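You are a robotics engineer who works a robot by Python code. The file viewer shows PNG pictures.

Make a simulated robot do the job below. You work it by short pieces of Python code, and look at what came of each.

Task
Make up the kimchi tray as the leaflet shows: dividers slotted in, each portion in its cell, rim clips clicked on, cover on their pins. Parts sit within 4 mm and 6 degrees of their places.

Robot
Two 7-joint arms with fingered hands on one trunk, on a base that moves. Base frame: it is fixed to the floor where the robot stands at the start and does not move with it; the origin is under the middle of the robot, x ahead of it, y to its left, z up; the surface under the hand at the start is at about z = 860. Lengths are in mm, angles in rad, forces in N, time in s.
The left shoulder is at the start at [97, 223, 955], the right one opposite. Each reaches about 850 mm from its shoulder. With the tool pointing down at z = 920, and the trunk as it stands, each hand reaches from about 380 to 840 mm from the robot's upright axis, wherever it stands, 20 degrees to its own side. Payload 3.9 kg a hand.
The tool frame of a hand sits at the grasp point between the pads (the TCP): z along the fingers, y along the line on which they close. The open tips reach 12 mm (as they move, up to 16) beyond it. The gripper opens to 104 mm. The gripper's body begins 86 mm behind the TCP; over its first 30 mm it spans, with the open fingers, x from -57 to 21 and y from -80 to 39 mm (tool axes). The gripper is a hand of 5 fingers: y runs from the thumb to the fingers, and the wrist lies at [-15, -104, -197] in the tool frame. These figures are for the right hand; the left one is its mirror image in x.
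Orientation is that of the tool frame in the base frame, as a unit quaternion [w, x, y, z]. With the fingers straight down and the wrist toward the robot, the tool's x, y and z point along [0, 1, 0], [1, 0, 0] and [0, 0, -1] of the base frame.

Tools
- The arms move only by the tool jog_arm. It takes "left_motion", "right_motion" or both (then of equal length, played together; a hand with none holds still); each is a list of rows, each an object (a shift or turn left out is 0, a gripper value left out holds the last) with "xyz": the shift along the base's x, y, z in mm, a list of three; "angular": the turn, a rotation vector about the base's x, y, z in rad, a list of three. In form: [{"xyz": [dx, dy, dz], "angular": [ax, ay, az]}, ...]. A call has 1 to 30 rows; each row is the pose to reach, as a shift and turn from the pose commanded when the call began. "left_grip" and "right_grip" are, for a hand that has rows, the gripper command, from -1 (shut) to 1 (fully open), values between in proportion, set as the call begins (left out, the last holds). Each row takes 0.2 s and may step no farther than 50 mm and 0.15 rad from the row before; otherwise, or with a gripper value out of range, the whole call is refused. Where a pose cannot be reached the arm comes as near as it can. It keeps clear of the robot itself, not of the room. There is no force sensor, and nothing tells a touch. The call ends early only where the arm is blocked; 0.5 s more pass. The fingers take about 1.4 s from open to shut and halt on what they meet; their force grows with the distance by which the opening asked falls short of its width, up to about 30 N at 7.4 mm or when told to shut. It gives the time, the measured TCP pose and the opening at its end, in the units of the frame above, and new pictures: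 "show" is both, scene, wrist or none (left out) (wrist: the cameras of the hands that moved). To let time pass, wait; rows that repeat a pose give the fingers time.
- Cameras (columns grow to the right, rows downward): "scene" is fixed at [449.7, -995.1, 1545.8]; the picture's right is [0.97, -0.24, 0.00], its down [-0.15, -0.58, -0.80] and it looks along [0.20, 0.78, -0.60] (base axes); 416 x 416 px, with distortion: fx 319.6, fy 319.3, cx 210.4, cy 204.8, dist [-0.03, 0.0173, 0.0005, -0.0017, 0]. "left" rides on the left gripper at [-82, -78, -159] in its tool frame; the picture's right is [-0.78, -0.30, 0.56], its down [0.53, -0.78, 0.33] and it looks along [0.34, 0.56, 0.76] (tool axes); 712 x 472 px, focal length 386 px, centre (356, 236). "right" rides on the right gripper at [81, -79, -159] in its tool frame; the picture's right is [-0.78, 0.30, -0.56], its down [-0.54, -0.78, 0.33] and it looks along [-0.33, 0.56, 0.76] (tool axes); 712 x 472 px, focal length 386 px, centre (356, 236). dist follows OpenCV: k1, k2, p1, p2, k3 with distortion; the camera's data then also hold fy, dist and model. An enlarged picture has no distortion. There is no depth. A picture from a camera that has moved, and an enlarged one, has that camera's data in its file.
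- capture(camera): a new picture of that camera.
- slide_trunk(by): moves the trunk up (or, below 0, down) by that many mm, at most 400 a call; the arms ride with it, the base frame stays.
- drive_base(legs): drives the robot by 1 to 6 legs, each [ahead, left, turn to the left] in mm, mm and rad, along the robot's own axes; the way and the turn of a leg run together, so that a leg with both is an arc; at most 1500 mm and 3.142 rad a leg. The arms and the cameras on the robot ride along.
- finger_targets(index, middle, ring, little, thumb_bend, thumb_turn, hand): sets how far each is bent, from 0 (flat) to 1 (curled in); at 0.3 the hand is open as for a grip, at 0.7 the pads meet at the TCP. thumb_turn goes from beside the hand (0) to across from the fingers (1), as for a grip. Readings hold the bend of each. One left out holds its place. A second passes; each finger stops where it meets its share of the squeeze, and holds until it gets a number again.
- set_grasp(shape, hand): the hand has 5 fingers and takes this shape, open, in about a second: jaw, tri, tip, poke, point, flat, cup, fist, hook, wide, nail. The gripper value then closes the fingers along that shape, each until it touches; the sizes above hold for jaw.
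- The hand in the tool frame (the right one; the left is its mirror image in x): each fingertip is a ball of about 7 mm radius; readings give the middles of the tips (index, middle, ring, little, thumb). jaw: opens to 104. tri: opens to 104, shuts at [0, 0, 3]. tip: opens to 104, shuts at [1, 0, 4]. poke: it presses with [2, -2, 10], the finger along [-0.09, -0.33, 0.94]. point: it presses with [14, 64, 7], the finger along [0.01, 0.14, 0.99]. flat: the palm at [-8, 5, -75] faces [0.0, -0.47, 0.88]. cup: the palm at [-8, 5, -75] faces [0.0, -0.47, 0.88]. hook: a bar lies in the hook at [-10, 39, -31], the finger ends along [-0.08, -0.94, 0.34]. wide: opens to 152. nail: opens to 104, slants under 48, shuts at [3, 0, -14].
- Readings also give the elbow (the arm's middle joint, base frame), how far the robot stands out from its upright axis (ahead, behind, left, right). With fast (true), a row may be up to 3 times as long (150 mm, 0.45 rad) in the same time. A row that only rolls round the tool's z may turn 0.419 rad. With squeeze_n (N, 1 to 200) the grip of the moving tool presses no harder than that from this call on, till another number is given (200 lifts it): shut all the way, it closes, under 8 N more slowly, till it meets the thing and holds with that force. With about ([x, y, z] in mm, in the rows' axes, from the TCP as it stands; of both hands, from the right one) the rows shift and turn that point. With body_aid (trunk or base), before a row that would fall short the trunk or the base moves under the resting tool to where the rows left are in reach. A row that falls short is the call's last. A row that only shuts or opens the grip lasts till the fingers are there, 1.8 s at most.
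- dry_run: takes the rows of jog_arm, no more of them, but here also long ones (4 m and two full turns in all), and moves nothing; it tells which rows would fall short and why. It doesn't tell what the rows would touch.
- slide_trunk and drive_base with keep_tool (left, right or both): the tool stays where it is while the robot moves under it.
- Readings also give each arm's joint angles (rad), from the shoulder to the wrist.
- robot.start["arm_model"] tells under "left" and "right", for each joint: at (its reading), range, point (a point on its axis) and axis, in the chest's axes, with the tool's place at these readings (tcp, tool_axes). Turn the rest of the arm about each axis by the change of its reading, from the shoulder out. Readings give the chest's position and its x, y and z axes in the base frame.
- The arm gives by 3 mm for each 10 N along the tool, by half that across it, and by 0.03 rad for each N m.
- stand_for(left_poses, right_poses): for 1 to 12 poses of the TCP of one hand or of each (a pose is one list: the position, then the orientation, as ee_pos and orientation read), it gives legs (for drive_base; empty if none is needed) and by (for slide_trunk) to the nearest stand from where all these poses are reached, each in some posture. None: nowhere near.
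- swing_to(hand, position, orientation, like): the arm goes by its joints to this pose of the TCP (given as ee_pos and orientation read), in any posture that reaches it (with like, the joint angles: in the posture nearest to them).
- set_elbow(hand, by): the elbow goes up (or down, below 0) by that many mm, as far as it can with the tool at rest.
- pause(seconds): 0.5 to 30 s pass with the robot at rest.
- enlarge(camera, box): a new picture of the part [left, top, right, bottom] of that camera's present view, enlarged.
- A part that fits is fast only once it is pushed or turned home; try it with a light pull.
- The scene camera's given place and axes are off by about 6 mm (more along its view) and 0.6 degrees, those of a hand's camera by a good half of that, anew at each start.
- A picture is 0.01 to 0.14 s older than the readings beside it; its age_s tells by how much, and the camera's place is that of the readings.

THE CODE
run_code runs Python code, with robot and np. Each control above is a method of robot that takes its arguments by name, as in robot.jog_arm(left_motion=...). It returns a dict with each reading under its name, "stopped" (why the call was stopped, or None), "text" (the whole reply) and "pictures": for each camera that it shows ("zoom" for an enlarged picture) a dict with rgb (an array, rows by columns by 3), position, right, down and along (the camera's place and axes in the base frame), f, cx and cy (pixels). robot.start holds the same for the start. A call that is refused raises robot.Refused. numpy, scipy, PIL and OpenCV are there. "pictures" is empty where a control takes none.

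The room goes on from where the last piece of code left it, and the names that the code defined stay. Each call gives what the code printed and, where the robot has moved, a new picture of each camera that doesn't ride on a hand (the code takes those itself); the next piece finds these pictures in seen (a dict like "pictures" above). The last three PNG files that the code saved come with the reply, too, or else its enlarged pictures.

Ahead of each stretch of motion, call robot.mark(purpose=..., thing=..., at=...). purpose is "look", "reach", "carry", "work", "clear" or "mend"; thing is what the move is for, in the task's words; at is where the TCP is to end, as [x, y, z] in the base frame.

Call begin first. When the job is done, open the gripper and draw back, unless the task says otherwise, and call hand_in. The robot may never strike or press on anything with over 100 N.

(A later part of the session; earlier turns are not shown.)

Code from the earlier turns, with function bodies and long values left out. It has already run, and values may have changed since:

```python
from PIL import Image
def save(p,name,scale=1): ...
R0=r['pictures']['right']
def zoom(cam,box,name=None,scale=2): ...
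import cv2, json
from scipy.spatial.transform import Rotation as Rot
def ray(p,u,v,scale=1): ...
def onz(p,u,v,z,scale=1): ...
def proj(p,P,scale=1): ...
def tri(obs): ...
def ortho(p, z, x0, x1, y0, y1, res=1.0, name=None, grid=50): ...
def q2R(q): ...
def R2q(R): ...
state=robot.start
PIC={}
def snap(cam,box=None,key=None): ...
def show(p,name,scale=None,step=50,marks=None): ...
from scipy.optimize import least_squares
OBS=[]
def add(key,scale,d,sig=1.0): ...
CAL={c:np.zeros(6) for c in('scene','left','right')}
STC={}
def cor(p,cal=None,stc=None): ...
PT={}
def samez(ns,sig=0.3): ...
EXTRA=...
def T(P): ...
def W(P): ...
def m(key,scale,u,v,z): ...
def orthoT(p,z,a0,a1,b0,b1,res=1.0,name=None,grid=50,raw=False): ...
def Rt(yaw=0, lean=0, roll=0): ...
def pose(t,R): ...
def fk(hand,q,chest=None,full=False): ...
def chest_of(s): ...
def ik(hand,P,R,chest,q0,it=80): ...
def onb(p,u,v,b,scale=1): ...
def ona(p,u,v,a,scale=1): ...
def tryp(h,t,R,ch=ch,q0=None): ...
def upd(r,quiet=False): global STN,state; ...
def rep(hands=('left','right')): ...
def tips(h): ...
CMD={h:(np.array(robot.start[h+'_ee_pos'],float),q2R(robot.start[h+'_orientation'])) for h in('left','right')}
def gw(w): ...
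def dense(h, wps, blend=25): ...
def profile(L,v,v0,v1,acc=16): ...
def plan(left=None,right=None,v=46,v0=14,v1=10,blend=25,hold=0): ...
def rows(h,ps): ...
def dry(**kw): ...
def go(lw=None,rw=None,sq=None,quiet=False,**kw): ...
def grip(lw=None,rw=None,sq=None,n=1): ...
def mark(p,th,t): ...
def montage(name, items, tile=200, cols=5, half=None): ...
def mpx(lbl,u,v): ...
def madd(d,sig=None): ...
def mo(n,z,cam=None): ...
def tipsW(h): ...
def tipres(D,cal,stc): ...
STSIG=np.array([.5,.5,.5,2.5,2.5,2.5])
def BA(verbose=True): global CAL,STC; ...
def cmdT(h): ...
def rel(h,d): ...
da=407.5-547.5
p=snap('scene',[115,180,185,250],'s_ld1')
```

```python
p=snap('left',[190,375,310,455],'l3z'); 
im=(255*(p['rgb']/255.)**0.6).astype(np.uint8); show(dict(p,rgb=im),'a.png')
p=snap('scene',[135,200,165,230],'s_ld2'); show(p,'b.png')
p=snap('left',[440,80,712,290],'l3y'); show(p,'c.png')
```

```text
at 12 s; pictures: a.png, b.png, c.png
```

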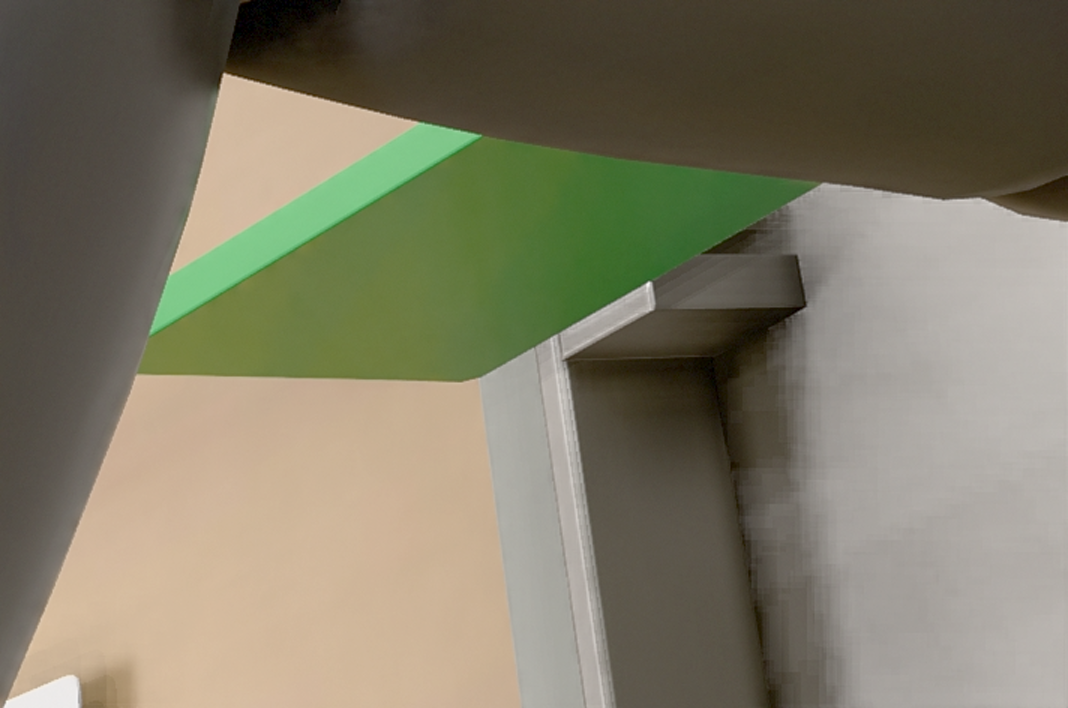

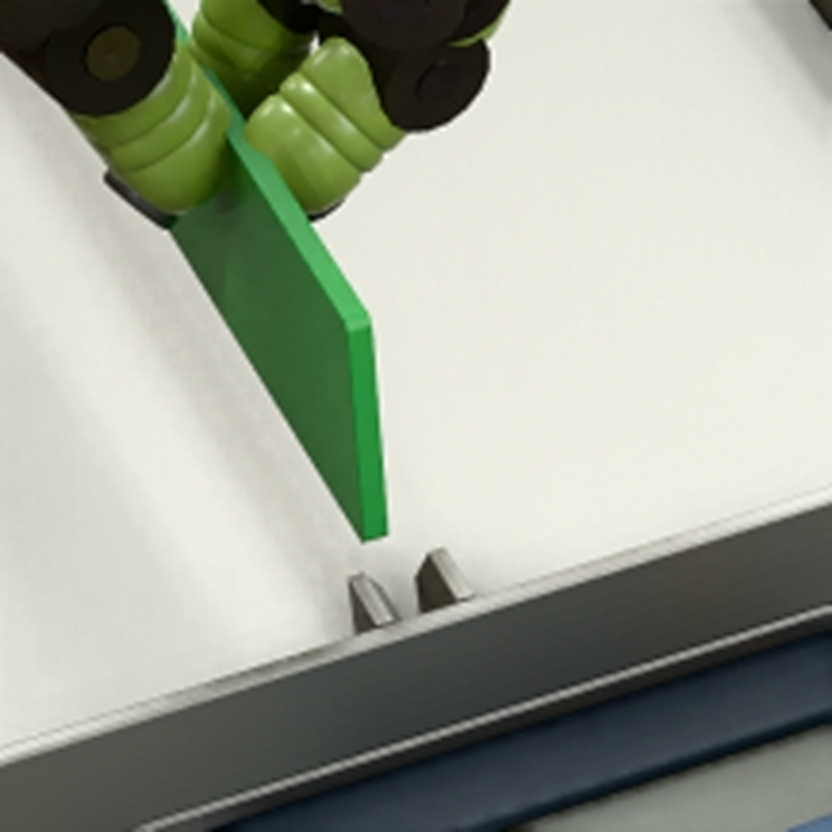

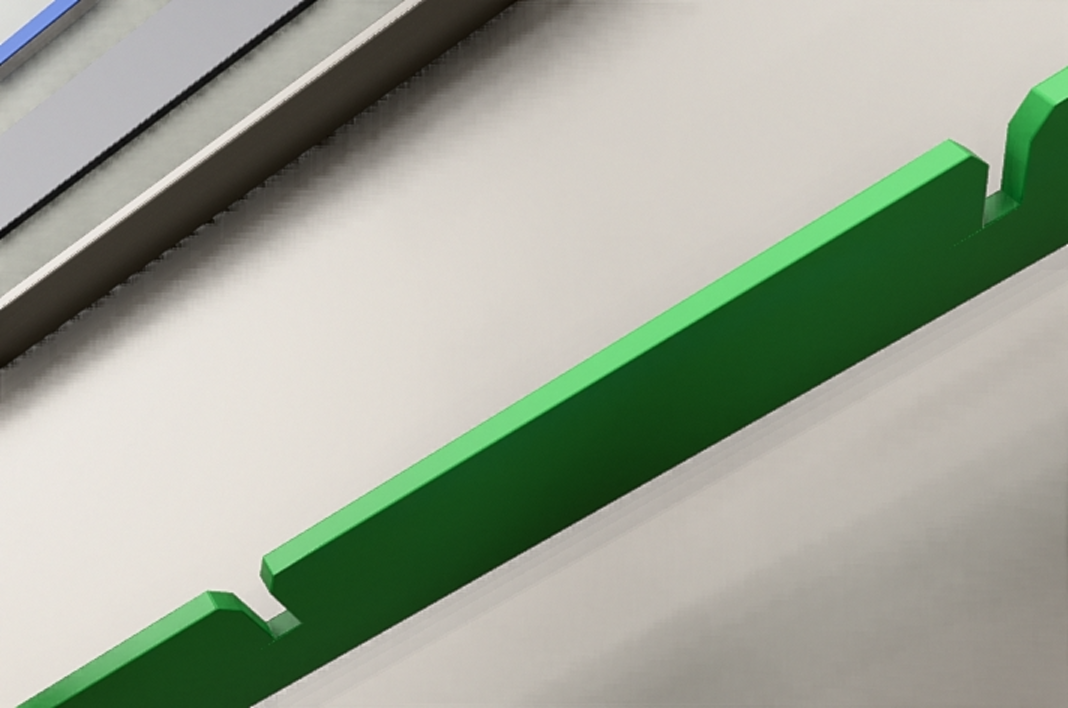

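```python
zg=PT['gR2'][2]
print('scene: bottom',m('s_ld2',2,375,538,897.9),'top',m('s_ld2',2,359,320,928.5),'guides',m('s_ld2',2,349,577,zg),m('s_ld2',2,443,549,zg),'wall inner',m('s_ld2',2,600,556,zg))
print('scene by b: ',onb(PIC['s_ld2'],375,538,-298,2),onb(PIC['s_ld2'],359,320,-298,2))
print('left: bottom near corner',m('l3z',1.5,468,381,897.9),m('l3z',1.5,820,183,897.9),'top near edge',m('l3z',1.5,152,333,928.5),m('l3z',1.5,480,137,928.5),'guide',m('l3z',1.5,653,309,zg),m('l3z',1.5,564,360,zg),'floor',ona(PIC['l3z'],806,306,401.5,1.5),'wall',m('l3z',1.5,610,700,zg),m('l3z',1.5,585,700,zg))
print('notches',m('l3y',1.5,219,610,928.5),m('l3y',1.5,276,570,928.5),m('l3y',1.5,971,156,928.5),m('l3y',1.5,1053,105,928.5),'bottom edge',m('l3y',1.5,252,706,897.9),m('l3y',1.5,1066,245,897.9))
```

```text
scene: bottom [ 403.  -298.3  897.9] top [ 404.8 -297.5  928.5] guides [ 401.8 -288.7  885.5] [ 413.3 -289.   885.5] wall inner [ 429.  -298.8  885.5]
scene by b:  [ 403.05 -298.    897.63] [ 404.67 -298.    928.92]
left: bottom near corner [399.4 143.6 897.9] [399.4 108.8 897.9] top near edge [400.8 137.3 928.5] [400.9 106.8 928.5] guide [401.9 137.6 885.5] [401.8 147.  885.5] floor [401.5  136.39 871.01] wall [378.9 147.3 885.5] [379.7 149.7 885.5]
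notches [401.3 -26.3 928.5] [401.9 -34.6 928.5] [ 401.8 -114.3  928.5] [ 402.  -122.1  928.5] bottom edge [399.9 -18.5 897.9] [ 400.3 -126.1  897.9]
at 12 s; pictures: none, as the robot has not moved
```

```python
go(left=[(rel('left',(6.1,1.5,-9.5)),None)],right=[(rel('right',(4.5,1.5,-9.5)),None)],v=6,v0=5,v1=4)
p=snap('left',[190,375,310,455],'l4z'); 
im=(255*(p['rgb']/255.)**0.6).astype(np.uint8); show(dict(p,rgb=im),'a.png')
p=snap('scene',[135,200,165,230],'s_ld3'); show(p,'b.png')
```

```text
left T [413.1  28.6 914.5] yaw 0.01 z-axis [   -1.     4. -1000.] w 0.0 q [ 2.5   0.7  -1.48  2.39  1.64 -1.79  1.89]
right T [ 411.9 -251.9  914.3] yaw -0.24 z-axis [   -4.    -1. -1000.] w 0.0 q [ 2.45  0.92 -1.58  2.24  1.53 -1.41  1.12]
at 13 s; pictures: scene, a.png, b.png
```

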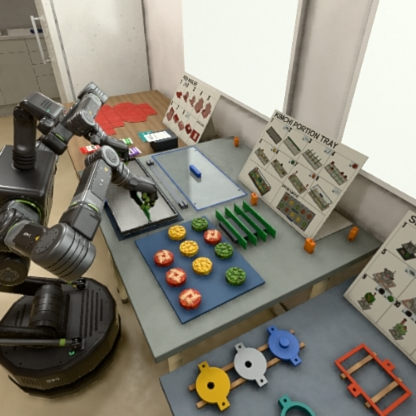

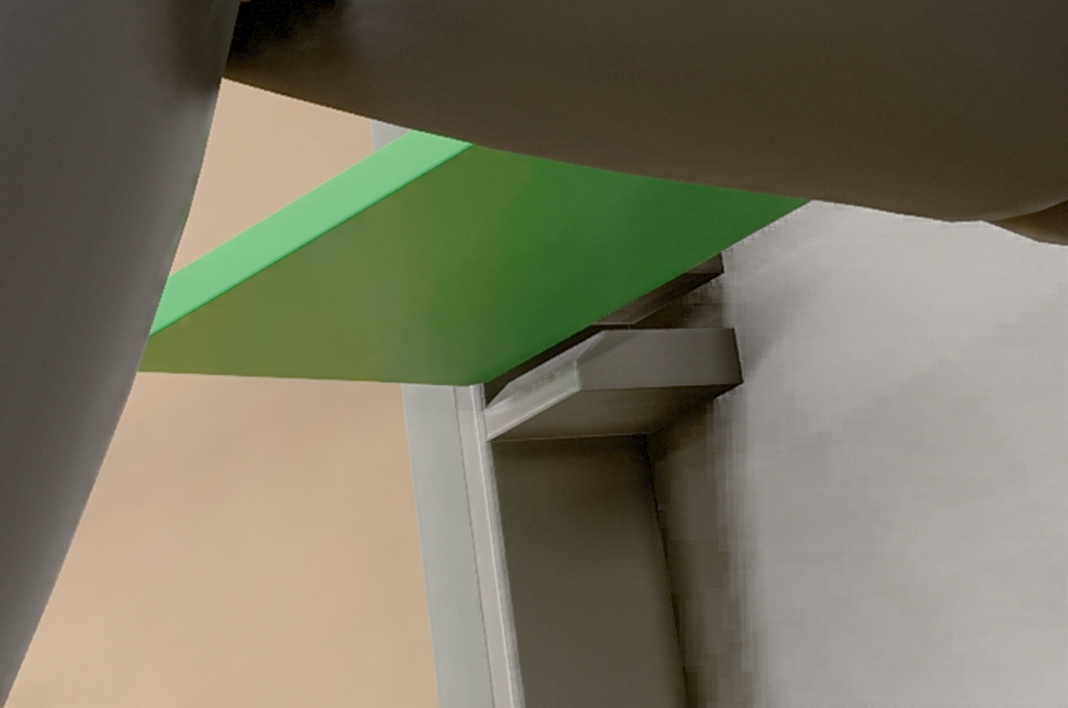

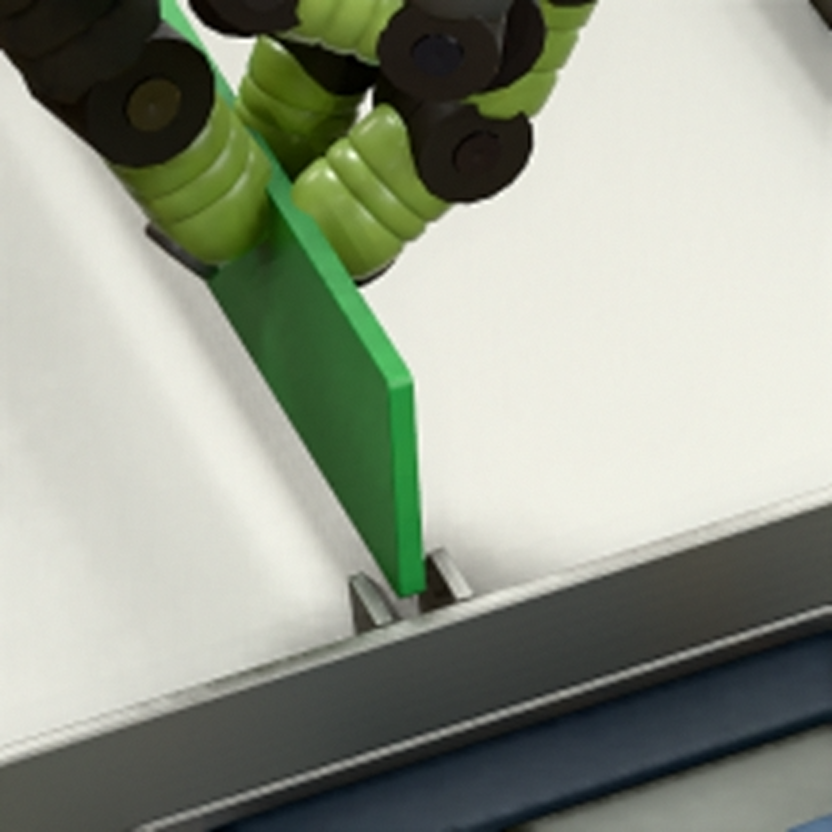

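```python
br=m('s_ld3',2,410,594,887.8); bl=m('l4z',1.5,474,386,888.4); gl=m('l4z',1.5,487,441,zg)
print(br,bl,gl, 'slot faces',ona(PIC['l4z'],602,331,405.5,1.5))
assert abs(br[0]-407.5)<1.6 and abs(bl[0]+1.5-(gl[0]+5.85))<1.6 and br[1]>-298.3 and bl[1]<gl[1]-0.5
go(left=[(rel('left',(0,0,-21)),None)],right=[(rel('right',(0,0,-21)),None)],v=6,v0=5,v1=4)
print(cmdT('left'),cmdT('right'))
p=snap('left',[190,375,310,455],'l5z'); 
im=(255*(p['rgb']/255.)**0.6).astype(np.uint8); show(dict(p,rgb=im),'a.png')
p=snap('scene',[135,200,165,230],'s_ld4'); show(p,'b.png')
```

```text
[ 406.3 -297.8  887.8] [404.1 142.1 888.4] [401.3 144.6 885.5] slot faces [405.5  135.95 881.83]
left T [412.5  28.  895.6] yaw 0.08 z-axis [    5.     4. -1000.] w 0.0 q [ 2.46  0.7  -1.5   2.42  1.59 -1.77  1.93]
right T [ 412.7 -253.5  897.1] yaw -0.24 z-axis [    6.    -1. -1000.] w 0.0 q [ 2.41  0.93 -1.6   2.28  1.47 -1.39  1.15]
[414.4  26.5 890.5] [ 412.8 -251.5  891. ]
at 14 s; pictures: scene, a.png, b.png
```

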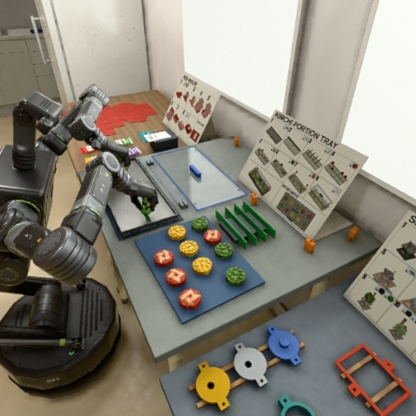

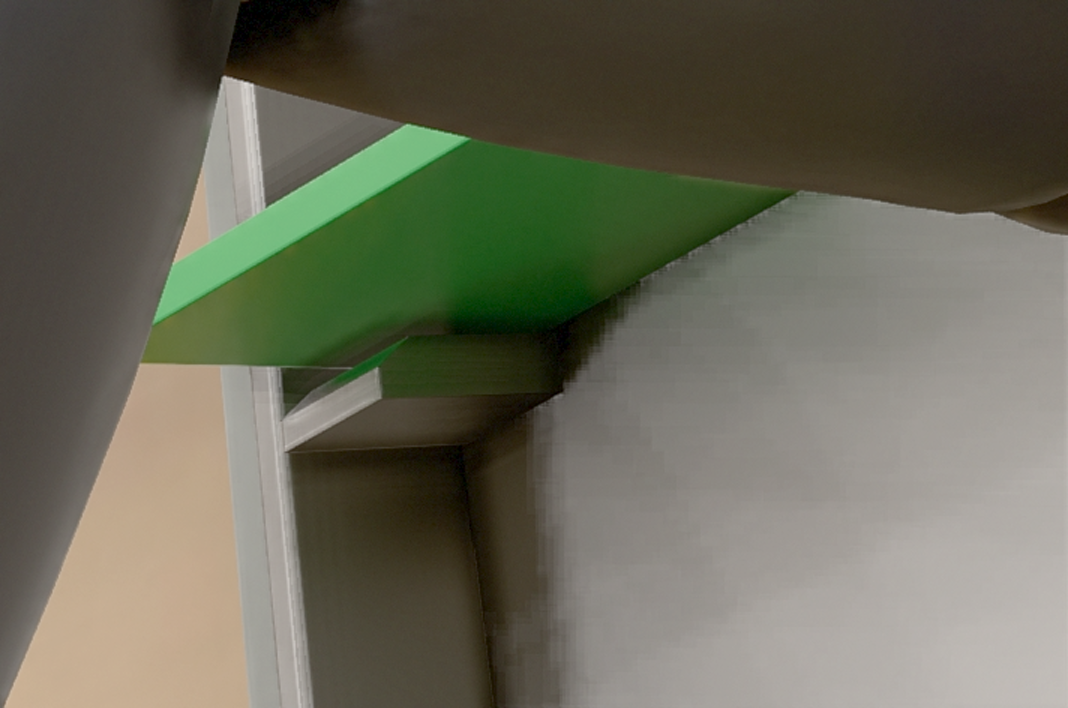

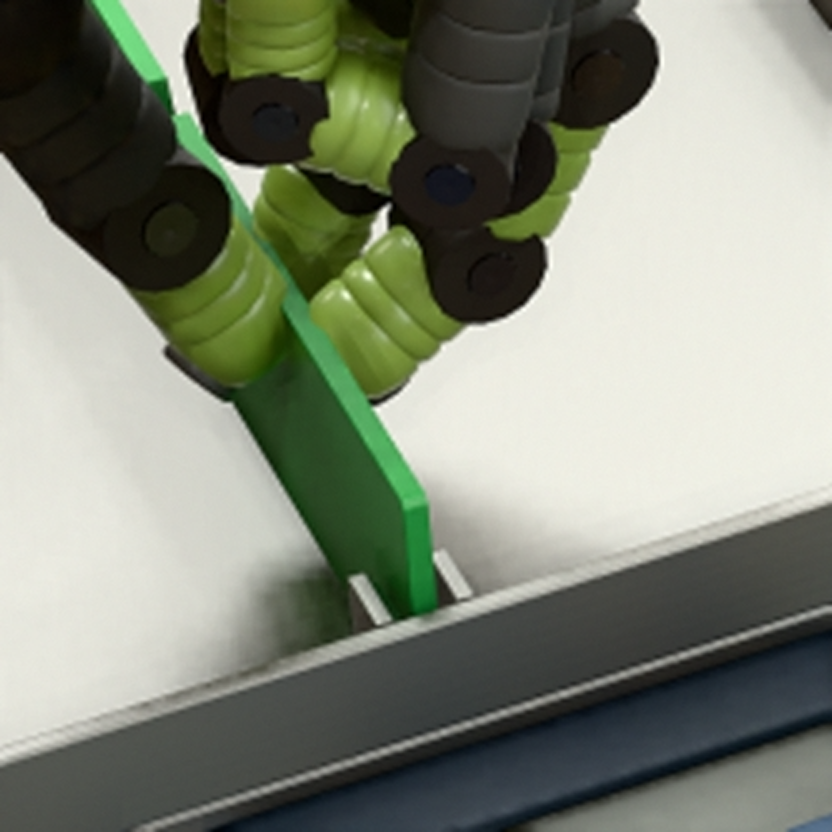

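```python
print('top',onb(PIC['s_ld4'],415,503,-298,2))
def dryp(h,poses):
    r=robot.dry_run(**{h+'_motion':rows(h,[(W(t),R) for t,R in poses])}); print(r['text'].split('\n')[0][:400]); return r
for a in(619,655,691,726.5):
    dryp('right',[((412,-252,950),Rt()),((a,-444,945),Rt()),((a,-444,892),Rt())])
for b in(-209,-120,-30,59):
    dryp('right',[((412,-252,950),Rt()),((619,-444,945),Rt()),((407,b,945),Rt(90)),((407,b,892),Rt(90))])
dryp('left',[((414,27,950),Rt()),((430,200,1010),Rt()),((400,380,1030),Rt(0))])
```

```text
top [ 408.25 -298.    900.85]
every row is in reach
every row is in reach
every row is in reach
right hand would fall short: row 2, 3 (row 2: the arm is stretched; short by 19.0 mm and 0.0 rad; the last pose is in reach with the trunk moved by -50.0 mm; with body_aid the robot looks for a place from which the rows are in reach)
every row is in reach
every row is in reach
every row is in reach
every row is in reach
left hand would fall short: row 3 (row 3: joint 1, 6 at its end (1 is at the shoulder); short by 109.0 mm and 0.0 rad; another posture of the arm reaches the last pose; with body_aid the robot looks for a place from which the rows are in reach)
at 14 s; pictures: scene
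```

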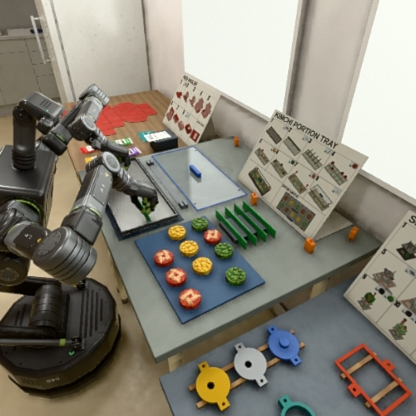

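```python
Lp=[((414.4,26.5,950),None,20),((480,180,1000),Rt(8),60),((545,370,1010),Rt(20))]
Rp=[((412.8,-251.5,950),None,20),((560,-400,965),None,40),((619.5,-444.4,935),None)]
r=dry(left=Lp,right=Rp)
if 'fall short:' not in r['text']:
    mark('clear','long divider',(412.8,-251.5,950))
    grip(lw=20,rw=20)
    mark('reach','short divider 1',(619.5,-444.4,892))
    go(left=Lp,right=Rp,v0=12)
    print(tips('right')[[0,1,4]])
    show(snap('right',None,'r6'),'a.png'); show(snap('scene',[95,150,195,250],'s6'),'b.png')
    montage('c.png',[('right',n,PT[n]) for n in('s1LT','s2LT','s3LT','s4LT','s1RT','pinA','cvFR','cvNR','bdFL','pinB')])
```

```text
dry: every row is in reach
left fingertips at the last pose, as now bent (base frame): [[446.0, 483.0, 1008.0], [437.0, 498.0, 1008.0], [420.0, 510.0, 1078.0], [412.0, 519.0, 1082.0], [432.0, 484.0, 1010.0]]
right fingertips at the last pose, as now bent (base frame): [[709.0, -270.0, 933.0], [715.0, -288.0, 934.0], [710.0, -306.0, 1002.0], [712.0, -318.0, 1008.0], [700.0, -282.0, 935.0]]
left T [413.5  27.2 893.6] yaw -0.08 z-axis [    2.     4. -1000.] w 20.1 q [ 2.46  0.69 -1.51  2.43  1.59 -1.77  1.93]
right T [ 412.  -250.6  893.1] yaw 0.01 z-axis [   -3.    -2. -1000.] w 21.2 q [ 2.41  0.93 -1.6   2.28  1.48 -1.38  1.16]
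left T [ 544.   371.1 1012.7] yaw 20.26 z-axis [   -7.    -2. -1000.] w 20.1 q [ 2.49  1.42 -1.35  1.83  1.31 -1.96  0.81]
right T [ 617.7 -444.7  937.2] yaw 0.01 z-axis [   -3.    -2. -1000.] w 21.2 q [ 2.21  0.73 -1.56  1.15  1.58 -1.25  0.2 ]
[[ 634.72 -436.47  933.73]
 [ 635.62 -453.67  933.57]
 [ 599.42 -445.48  933.36]]
out right cvNR
at 20 s; pictures: scene, a.png, b.png, c.png
```

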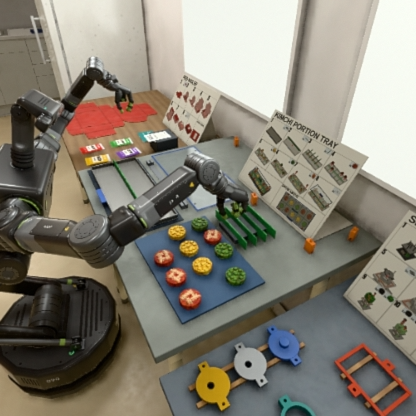

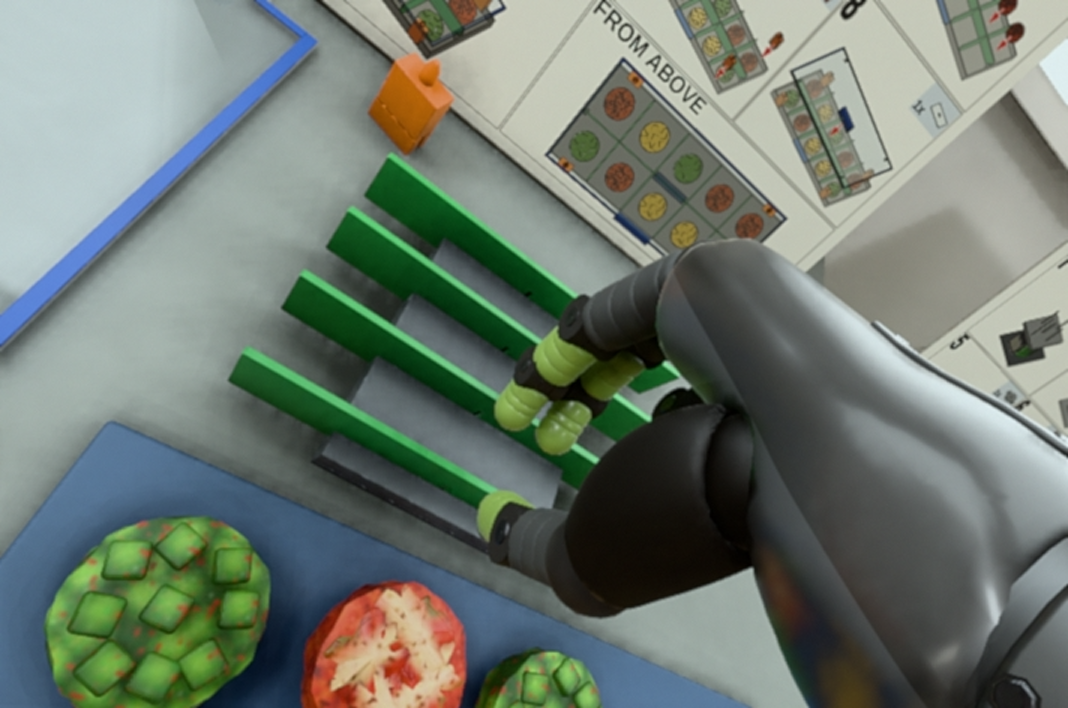

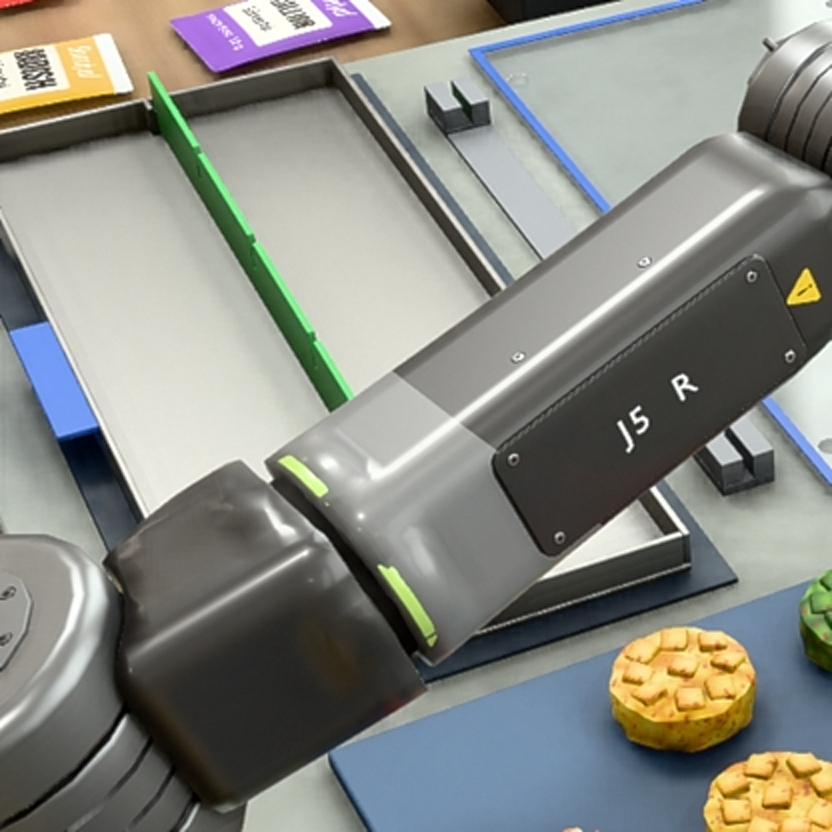

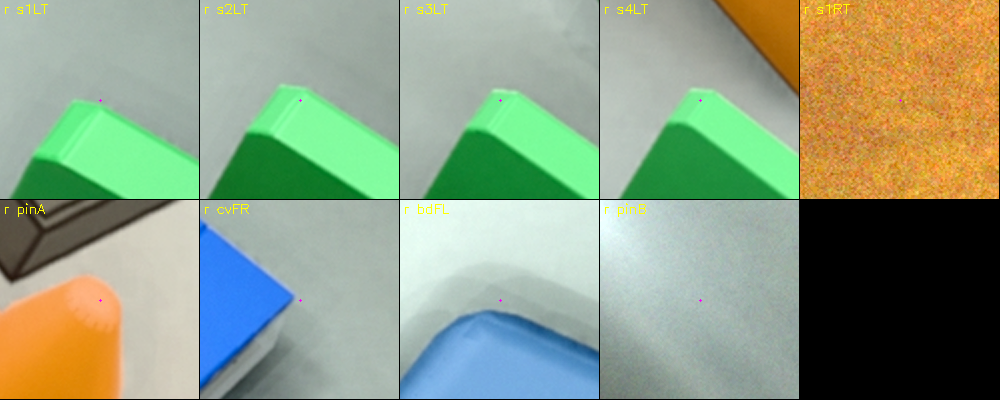

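```python
madd({'r s1LT':(68,130),'r s2LT':(277,110),'r s3LT':(493,111),'r s4LT':(692,107),'r pinA':(92,301),'r cvFR':(294,297),'r bdFL':(482,318)})
OBS[:]=[o for o in OBS if o[1]!='n3']
BA(False)
for n in('s1LT','s1RT','s2LT','s2RT','s3LT','s3RT','s4LT','s4RT','gR1','gR2','trFR','matFR','ldRT','ldLT'): print(n,T(PT[n]).round(1),end='; ')
p=snap('right',[350,25,540,180],'leaf'); show(p,'a.png')
show(snap('right',[10,330,330,472],'r6p'),'b.png')
```

```text
cost 34.7 {'scene': array([ 0.8,  2.7, -3.1, -2.9, 11.8, -2.3]), 'left': array([-1.7, -0.9,  5.1,  2.3,  2.7,  0.6]), 'right': array([ 0.2,  0.3, -0.4, -5.4,  1.8, -4.1])}
s1LT [ 617.4 -353.9  900.1]; s1RT [ 617.8 -533.5  899.9]; s2LT [ 653.3 -354.   900. ]; s2RT [ 653.7 -533.5  900. ]; s3LT [ 689.3 -354.   899.9]; s3RT [ 689.4 -533.4  899.9]; s4LT [ 725.2 -354.1  900. ]; s4RT [ 724.6 -533.6  899.9]; gR1 [ 412.7 -288.8  886.4]; gR2 [ 401.  -288.8  886.6]; trFR [ 501.4 -301.5  886.6]; matFR [ 516.  -313.9  866.3]; ldRT [ 546.7 -297.1  901. ]; ldLT [547.1 145.5 901. ];
at 20 s; pictures: a.png, b.png
```

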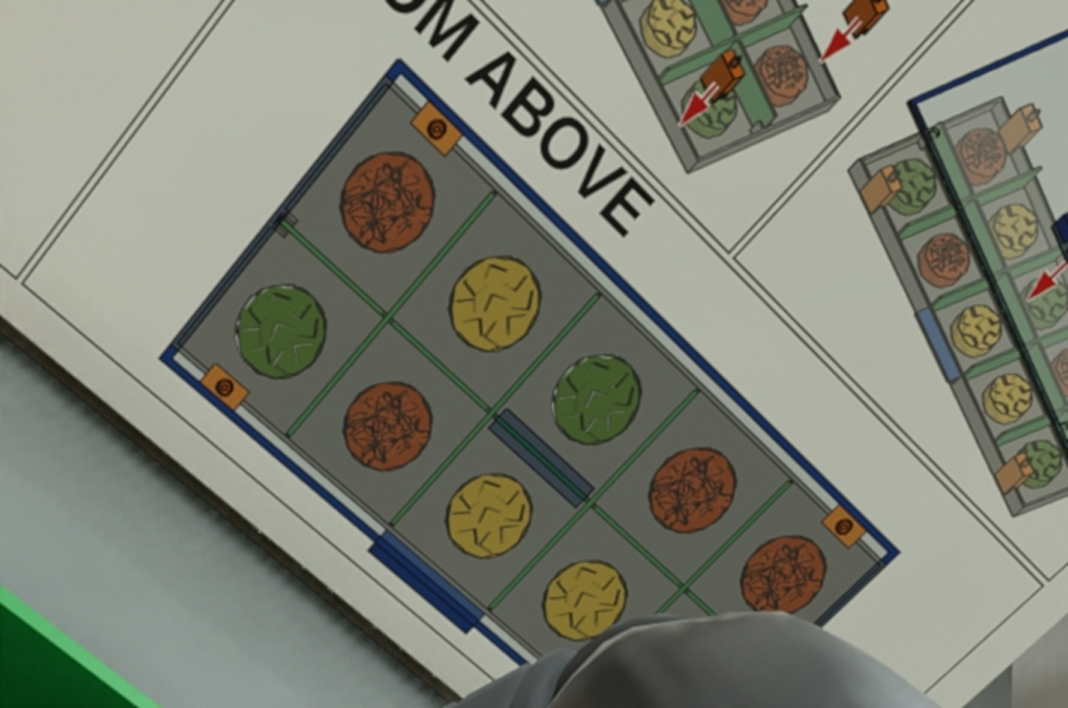

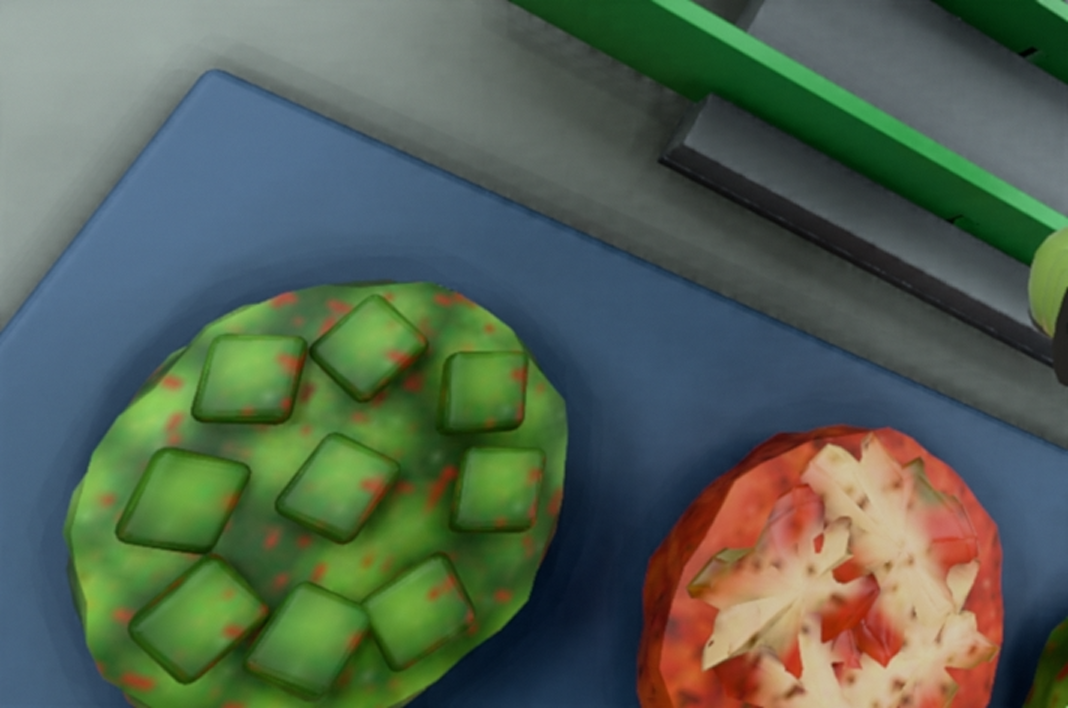

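```python
src=np.array([(399,60),(899,551),(159,358),(388,317),(684,589),(494,193),(289,436),(789,481)],float)
def ff(x,ret=False):
    L,w=x; dst=np.array([(-L,105.5),(L,105.5),(-L,-105.5),(-134.1,0),(134.1,0),(-134.1,w),(-134.1,-w),(134.1,w)])
    H,_=cv2.findHomography(src,dst); e=cv2.perspectiveTransform(src[None],H)[0]-dst
    return H if ret else e.ravel()
s=least_squares(ff,[226,90],diff_step=1e-3); H=ff(s.x,True); print(s.x,np.abs(s.fun).max())
print(cv2.perspectiveTransform(np.array([[(436,128),(843,526),(224,387),(388,202),(281,331),(494,303),(388,426),(596,399),(489,516),(692,490),(783,575)]],float),H)[0])
k=2.3; M=np.array([[k,0,240*k],[0,-k,125*k],[0,0,1]])@H@np.array([[1.5,0,.25],[0,1.5,.25],[0,0,1]])
lf=cv2.warpPerspective(PIC['leaf']['rgb'],M,(int(480*k),int(250*k)),flags=cv2.INTER_CUBIC)
ob=orthoT(R0|dict(cam='right',stn=0),889,350,600,-740,-260,k,None,0)
Image.fromarray(np.vstack([lf[:570,:1100],ob[:570,:1100]])).save('a.png')
mark('reach','short divider 1',(619.5,-444,894))
go(right=[((619.6,-444,893),None)],v=20,v1=6)
print(tips('right')[[0,1,4]])
grip(rw=0,sq=20)
print(tips('right')[[0,1,4]],state['right_fingertips'])
show(snap('right',[150,170,450,370],'r7'),'b.png'); show(snap('scene',[205,190,275,260],'s7'),'c.png')
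```

```text
[226.39  90.08] 0.4240821282729996
[[-185.12   93.45]
 [ 184.36   93.14]
 [-184.59  -93.35]
 [-179.22   46.87]
 [-179.46  -46.92]
 [ -90.02   46.57]
 [ -89.75  -46.83]
 [   0.04   46.76]
 [  -0.4   -46.9 ]
 [  89.64   46.67]
 [ 178.35   47.13]]
right T [ 617.8 -441.6  896.5] yaw 0.01 z-axis [   -2.    -4. -1000.] w 21.2 q [ 2.18  0.77 -1.62  1.23  1.57 -1.16  0.24]
[[ 634.77 -433.4   893.03]
 [ 635.67 -450.6   892.9 ]
 [ 599.47 -442.41  892.64]]
right T [ 619.8 -442.4  894. ] yaw 0.01 z-axis [   -0.    -3. -1000.] w 1.6 q [ 2.18  0.77 -1.62  1.23  1.57 -1.16  0.24]
[[ 625.54 -434.42  889.98]
 [ 625.74 -451.82  890.52]
 [ 612.94 -442.32  891.6 ]] [[8.0, 5.7, 4.0], [-9.4, 5.9, 3.5], [-24.5, -6.7, -58.0], [-35.6, -8.0, -64.3], [0.1, -6.9, 2.4]]
at 23 s; pictures: scene, a.png, b.png, c.png
```

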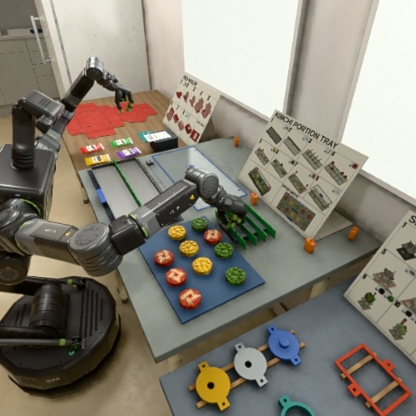

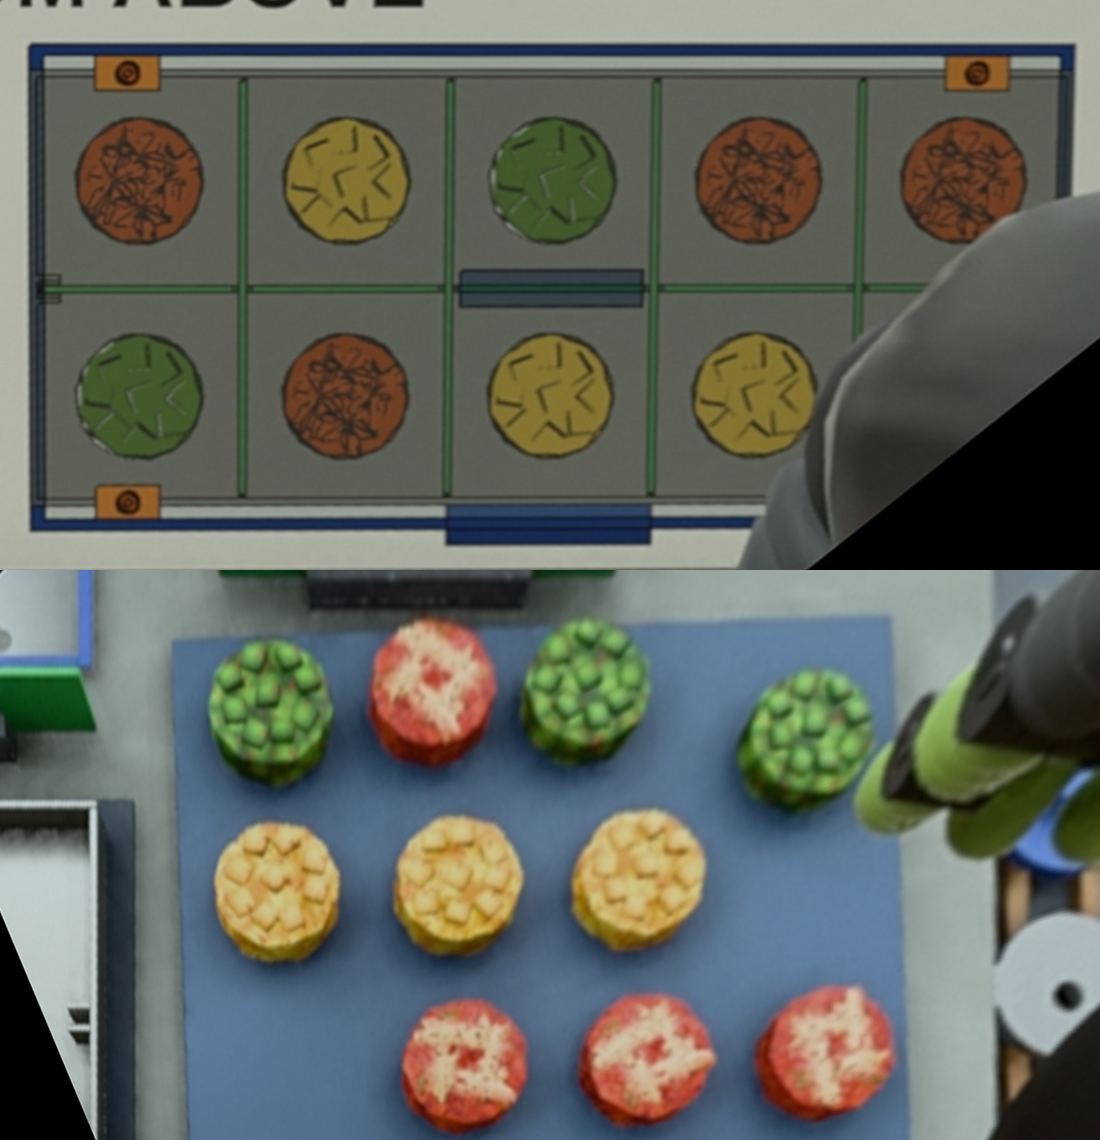

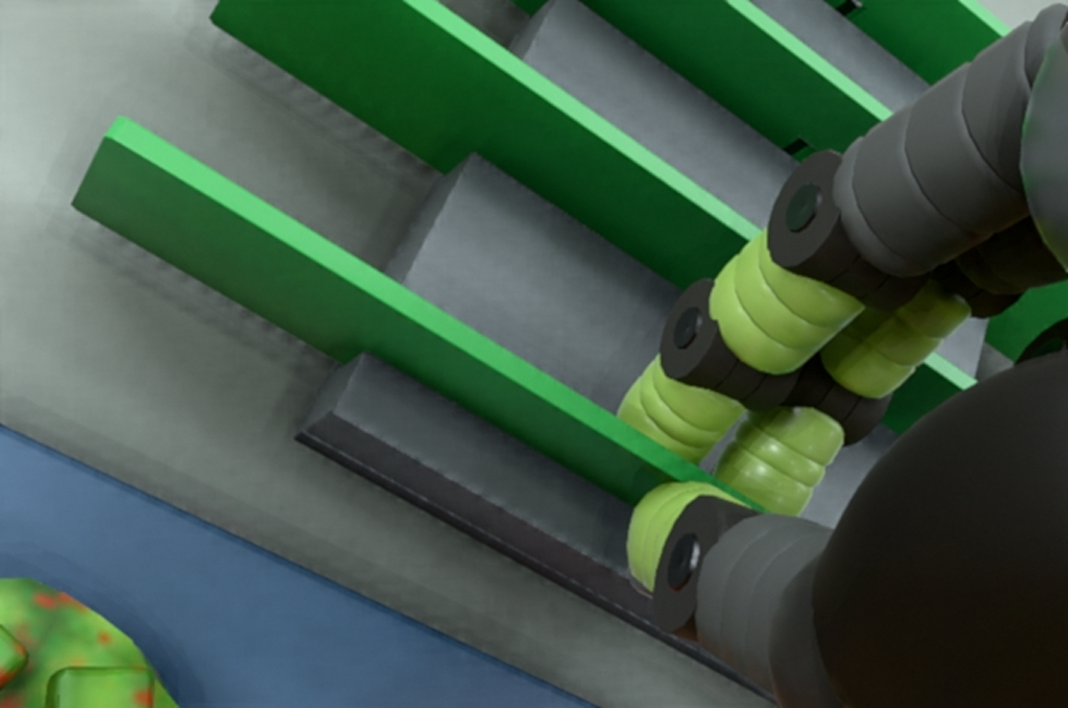

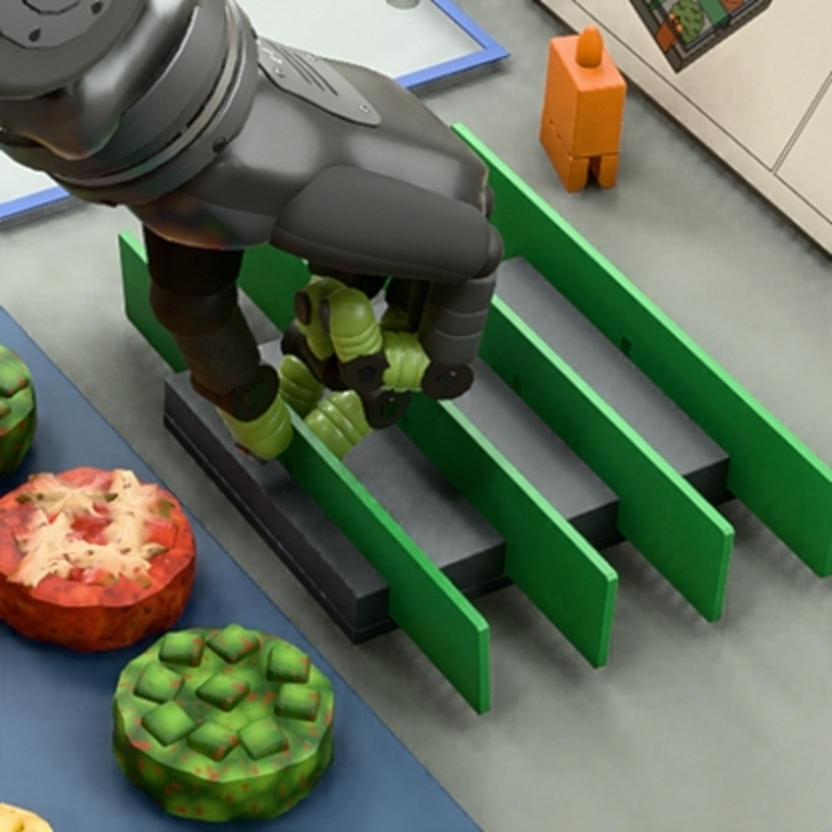

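```python
mark('carry','short divider 1',(406.5,58.5,895))
go(right=[(rel('right',(0,0,55)),None,22),((425,30,950),Rt(88),25),((406.8,58.5,930),Rt(90))],v0=10,v1=7)
print(tips('right')[[0,1,4]],state['right_fingertips'])
show(snap('right',None,'r8'),'a.png'); show(snap('right',[270,270,390,390],'r8z'),'b.png'); show(snap('scene',[85,140,155,210],'s8'),'c.png')
```

```text
right T [405.   60.  930.1] yaw 89.84 z-axis [   -0.    -4. -1000.] w 0.9 q [ 2.18  0.1  -1.34  1.64  2.02 -1.17 -0.21]
[[398.29  66.28 926.18]
 [415.39  64.74 927.38]
 [405.26  54.17 928.22]] [[6.7, 6.3, 3.9], [-10.4, 4.8, 2.7], [-25.1, -5.2, -65.0], [-36.9, -6.4, -69.7], [-0.3, -5.8, 1.9]]
at 26 s; pictures: scene, a.png, b.png, c.png
```

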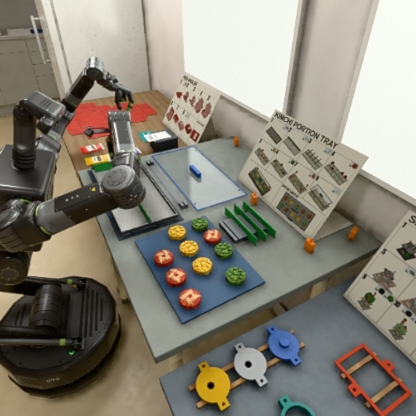

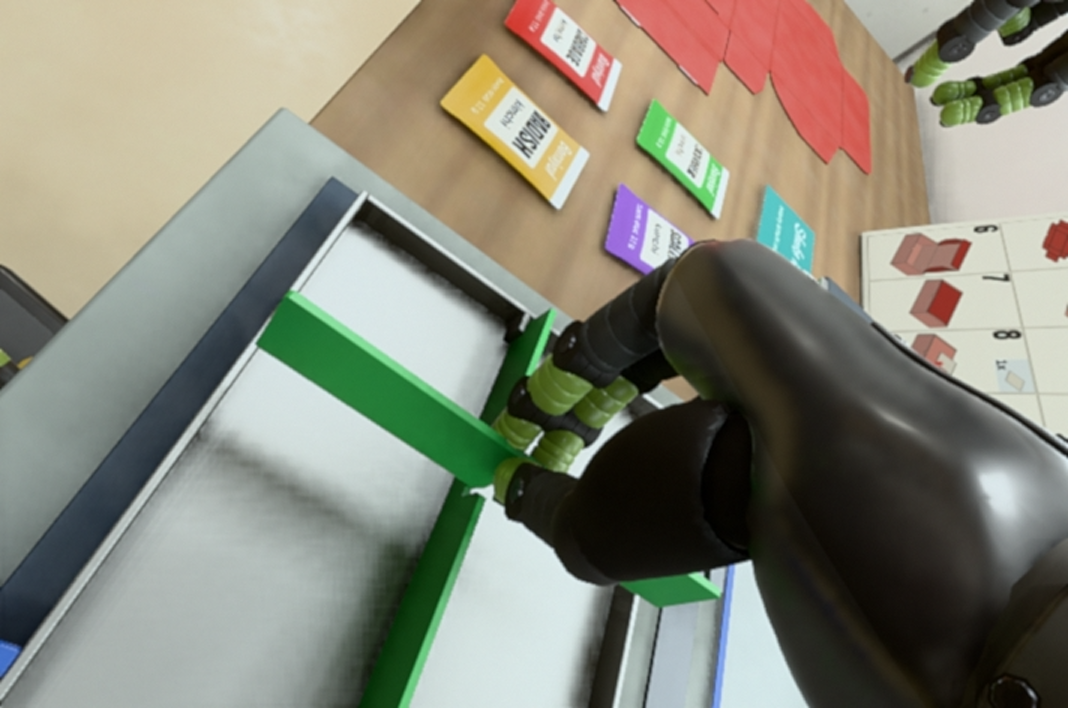

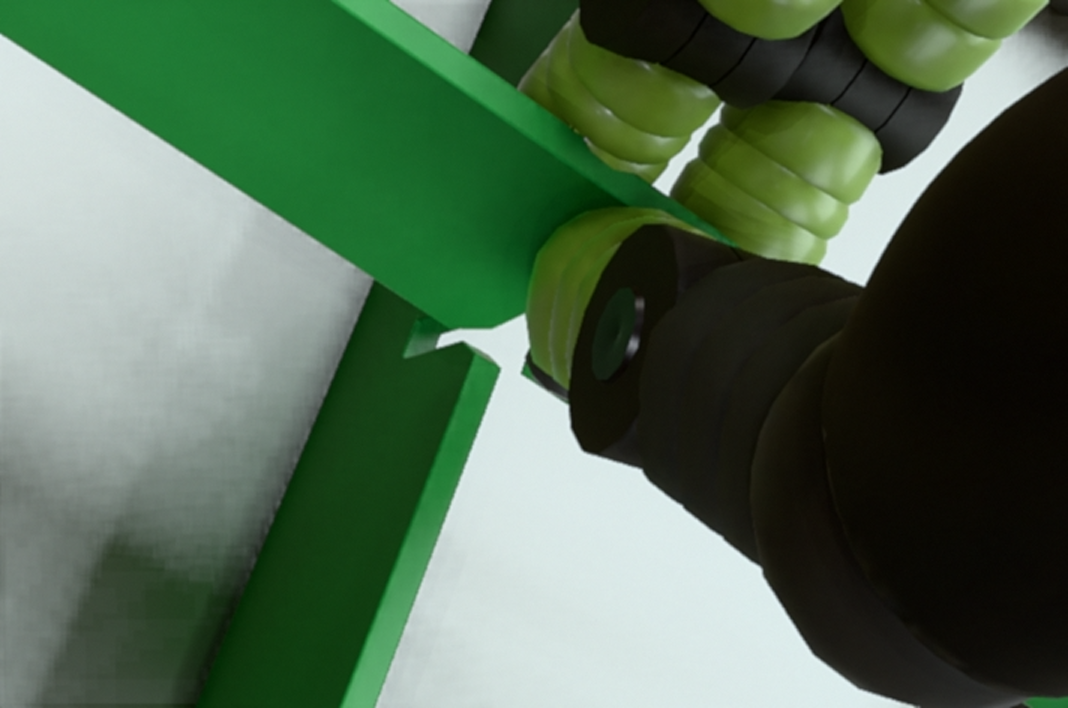

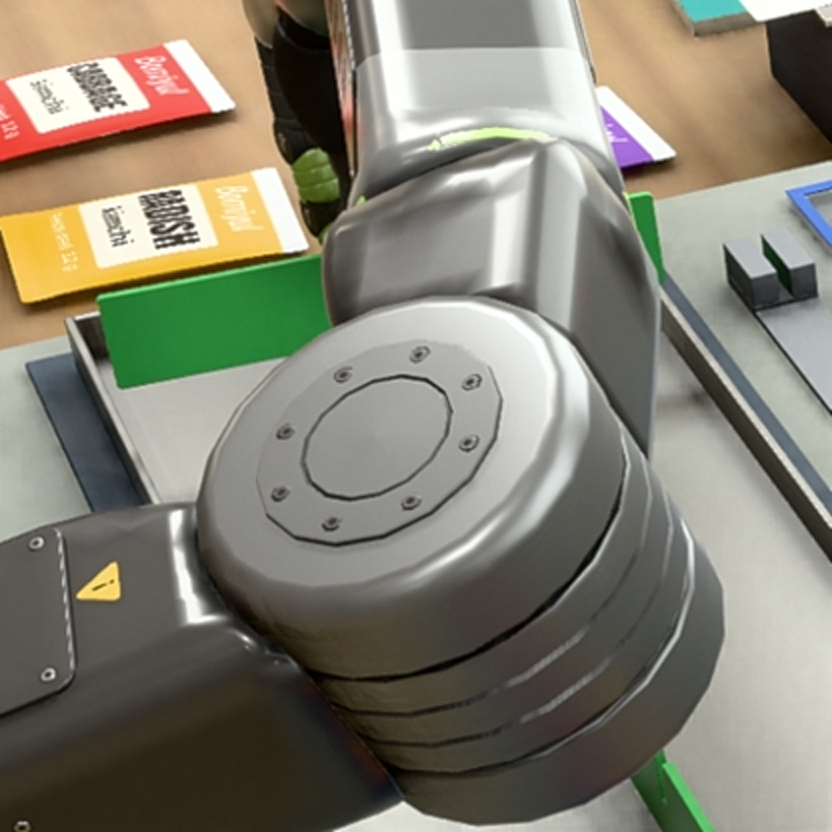

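```python
def fitpose(model,obs,P0,R0,prior=None,verbose=True):
    # obs: (key,name,u,v,sig) native px; pose in table axes
    def f(x):
        R=Rot.from_rotvec(x[3:]/100).as_matrix()@R0; res=[]
        for k,n,u,v,s in obs: res.append((proj(cor(PIC[k]),W(R@np.array(model[n])+P0+x[:3]))-(u,v))/s)
        res.append(x/np.array(prior or [10,10,10,30,30,30]))
        return np.concatenate(res)
    s=least_squares(f,np.zeros(6),loss='soft_l1',f_scale=2); x=s.x
    if verbose: print('pos',P0+x[:3],'rot deg (a,b,z)',np.degrees(x[3:]/100),'sd',np.sqrt(np.diag(np.linalg.inv(s.jac.T@s.jac))),'res',np.abs(s.fun[:-6]).reshape(-1,2).max(1).round(1))
    return P0+x[:3],Rot.from_rotvec(x[3:]/100).as_matrix()@R0
def ob(key,scale,d,sig=1.0): return [(key,n,(u+0.5)/scale-0.5,(v+0.5)/scale-0.5,sig) for n,(u,v) in d.items()]
SD=dict(NT=(-90,-1.6,15.5),NB=(-90,-1.6,-15.5),FT=(90,-1.6,15.5),FB=(90,-1.6,-15.5),S1=(-4.1,-1.6,-15.5),S2=(4.1,-1.6,-15.5))
o=ob('r8',1.5,dict(NT=(287,295),NB=(257,345),FT=(718,597),FB=(660,606)))+ob('r8z',1.5,dict(S1=(448,329),S2=(521,371)),3)
Pp,Rp_=fitpose(SD,o,np.array([406,59,920.]),np.eye(3))
LDm=dict(sh=(405.3,54,902),shf=(408.5,54,902),nb=(405.3,56.2,886.5))
its=[('right',n,W(Rp_@np.array(SD[n])+Pp)) for n in SD]+[('right',n,W(v)) for n,v in LDm.items()]+[('right','ldLT2',W((407,145,902))),('right','trNL',W((313,150,886.6)))]+[('scene',n,W(Rp_@np.array(SD[n])+Pp)) for n in('NT','NB','FT')]+[('scene','trNL',W((313,150,886.6)))]
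montage('a.png',its)
```

```text
pos [407.55  54.49 919.66] rot deg (a,b,z) [-8.15 -0.17 -3.88] sd [0.26 0.46 0.92 1.6  1.21 0.69] res [0.5 0.3 1.3 1.8 1.1 0.2]
at 26 s; pictures: a.png
```

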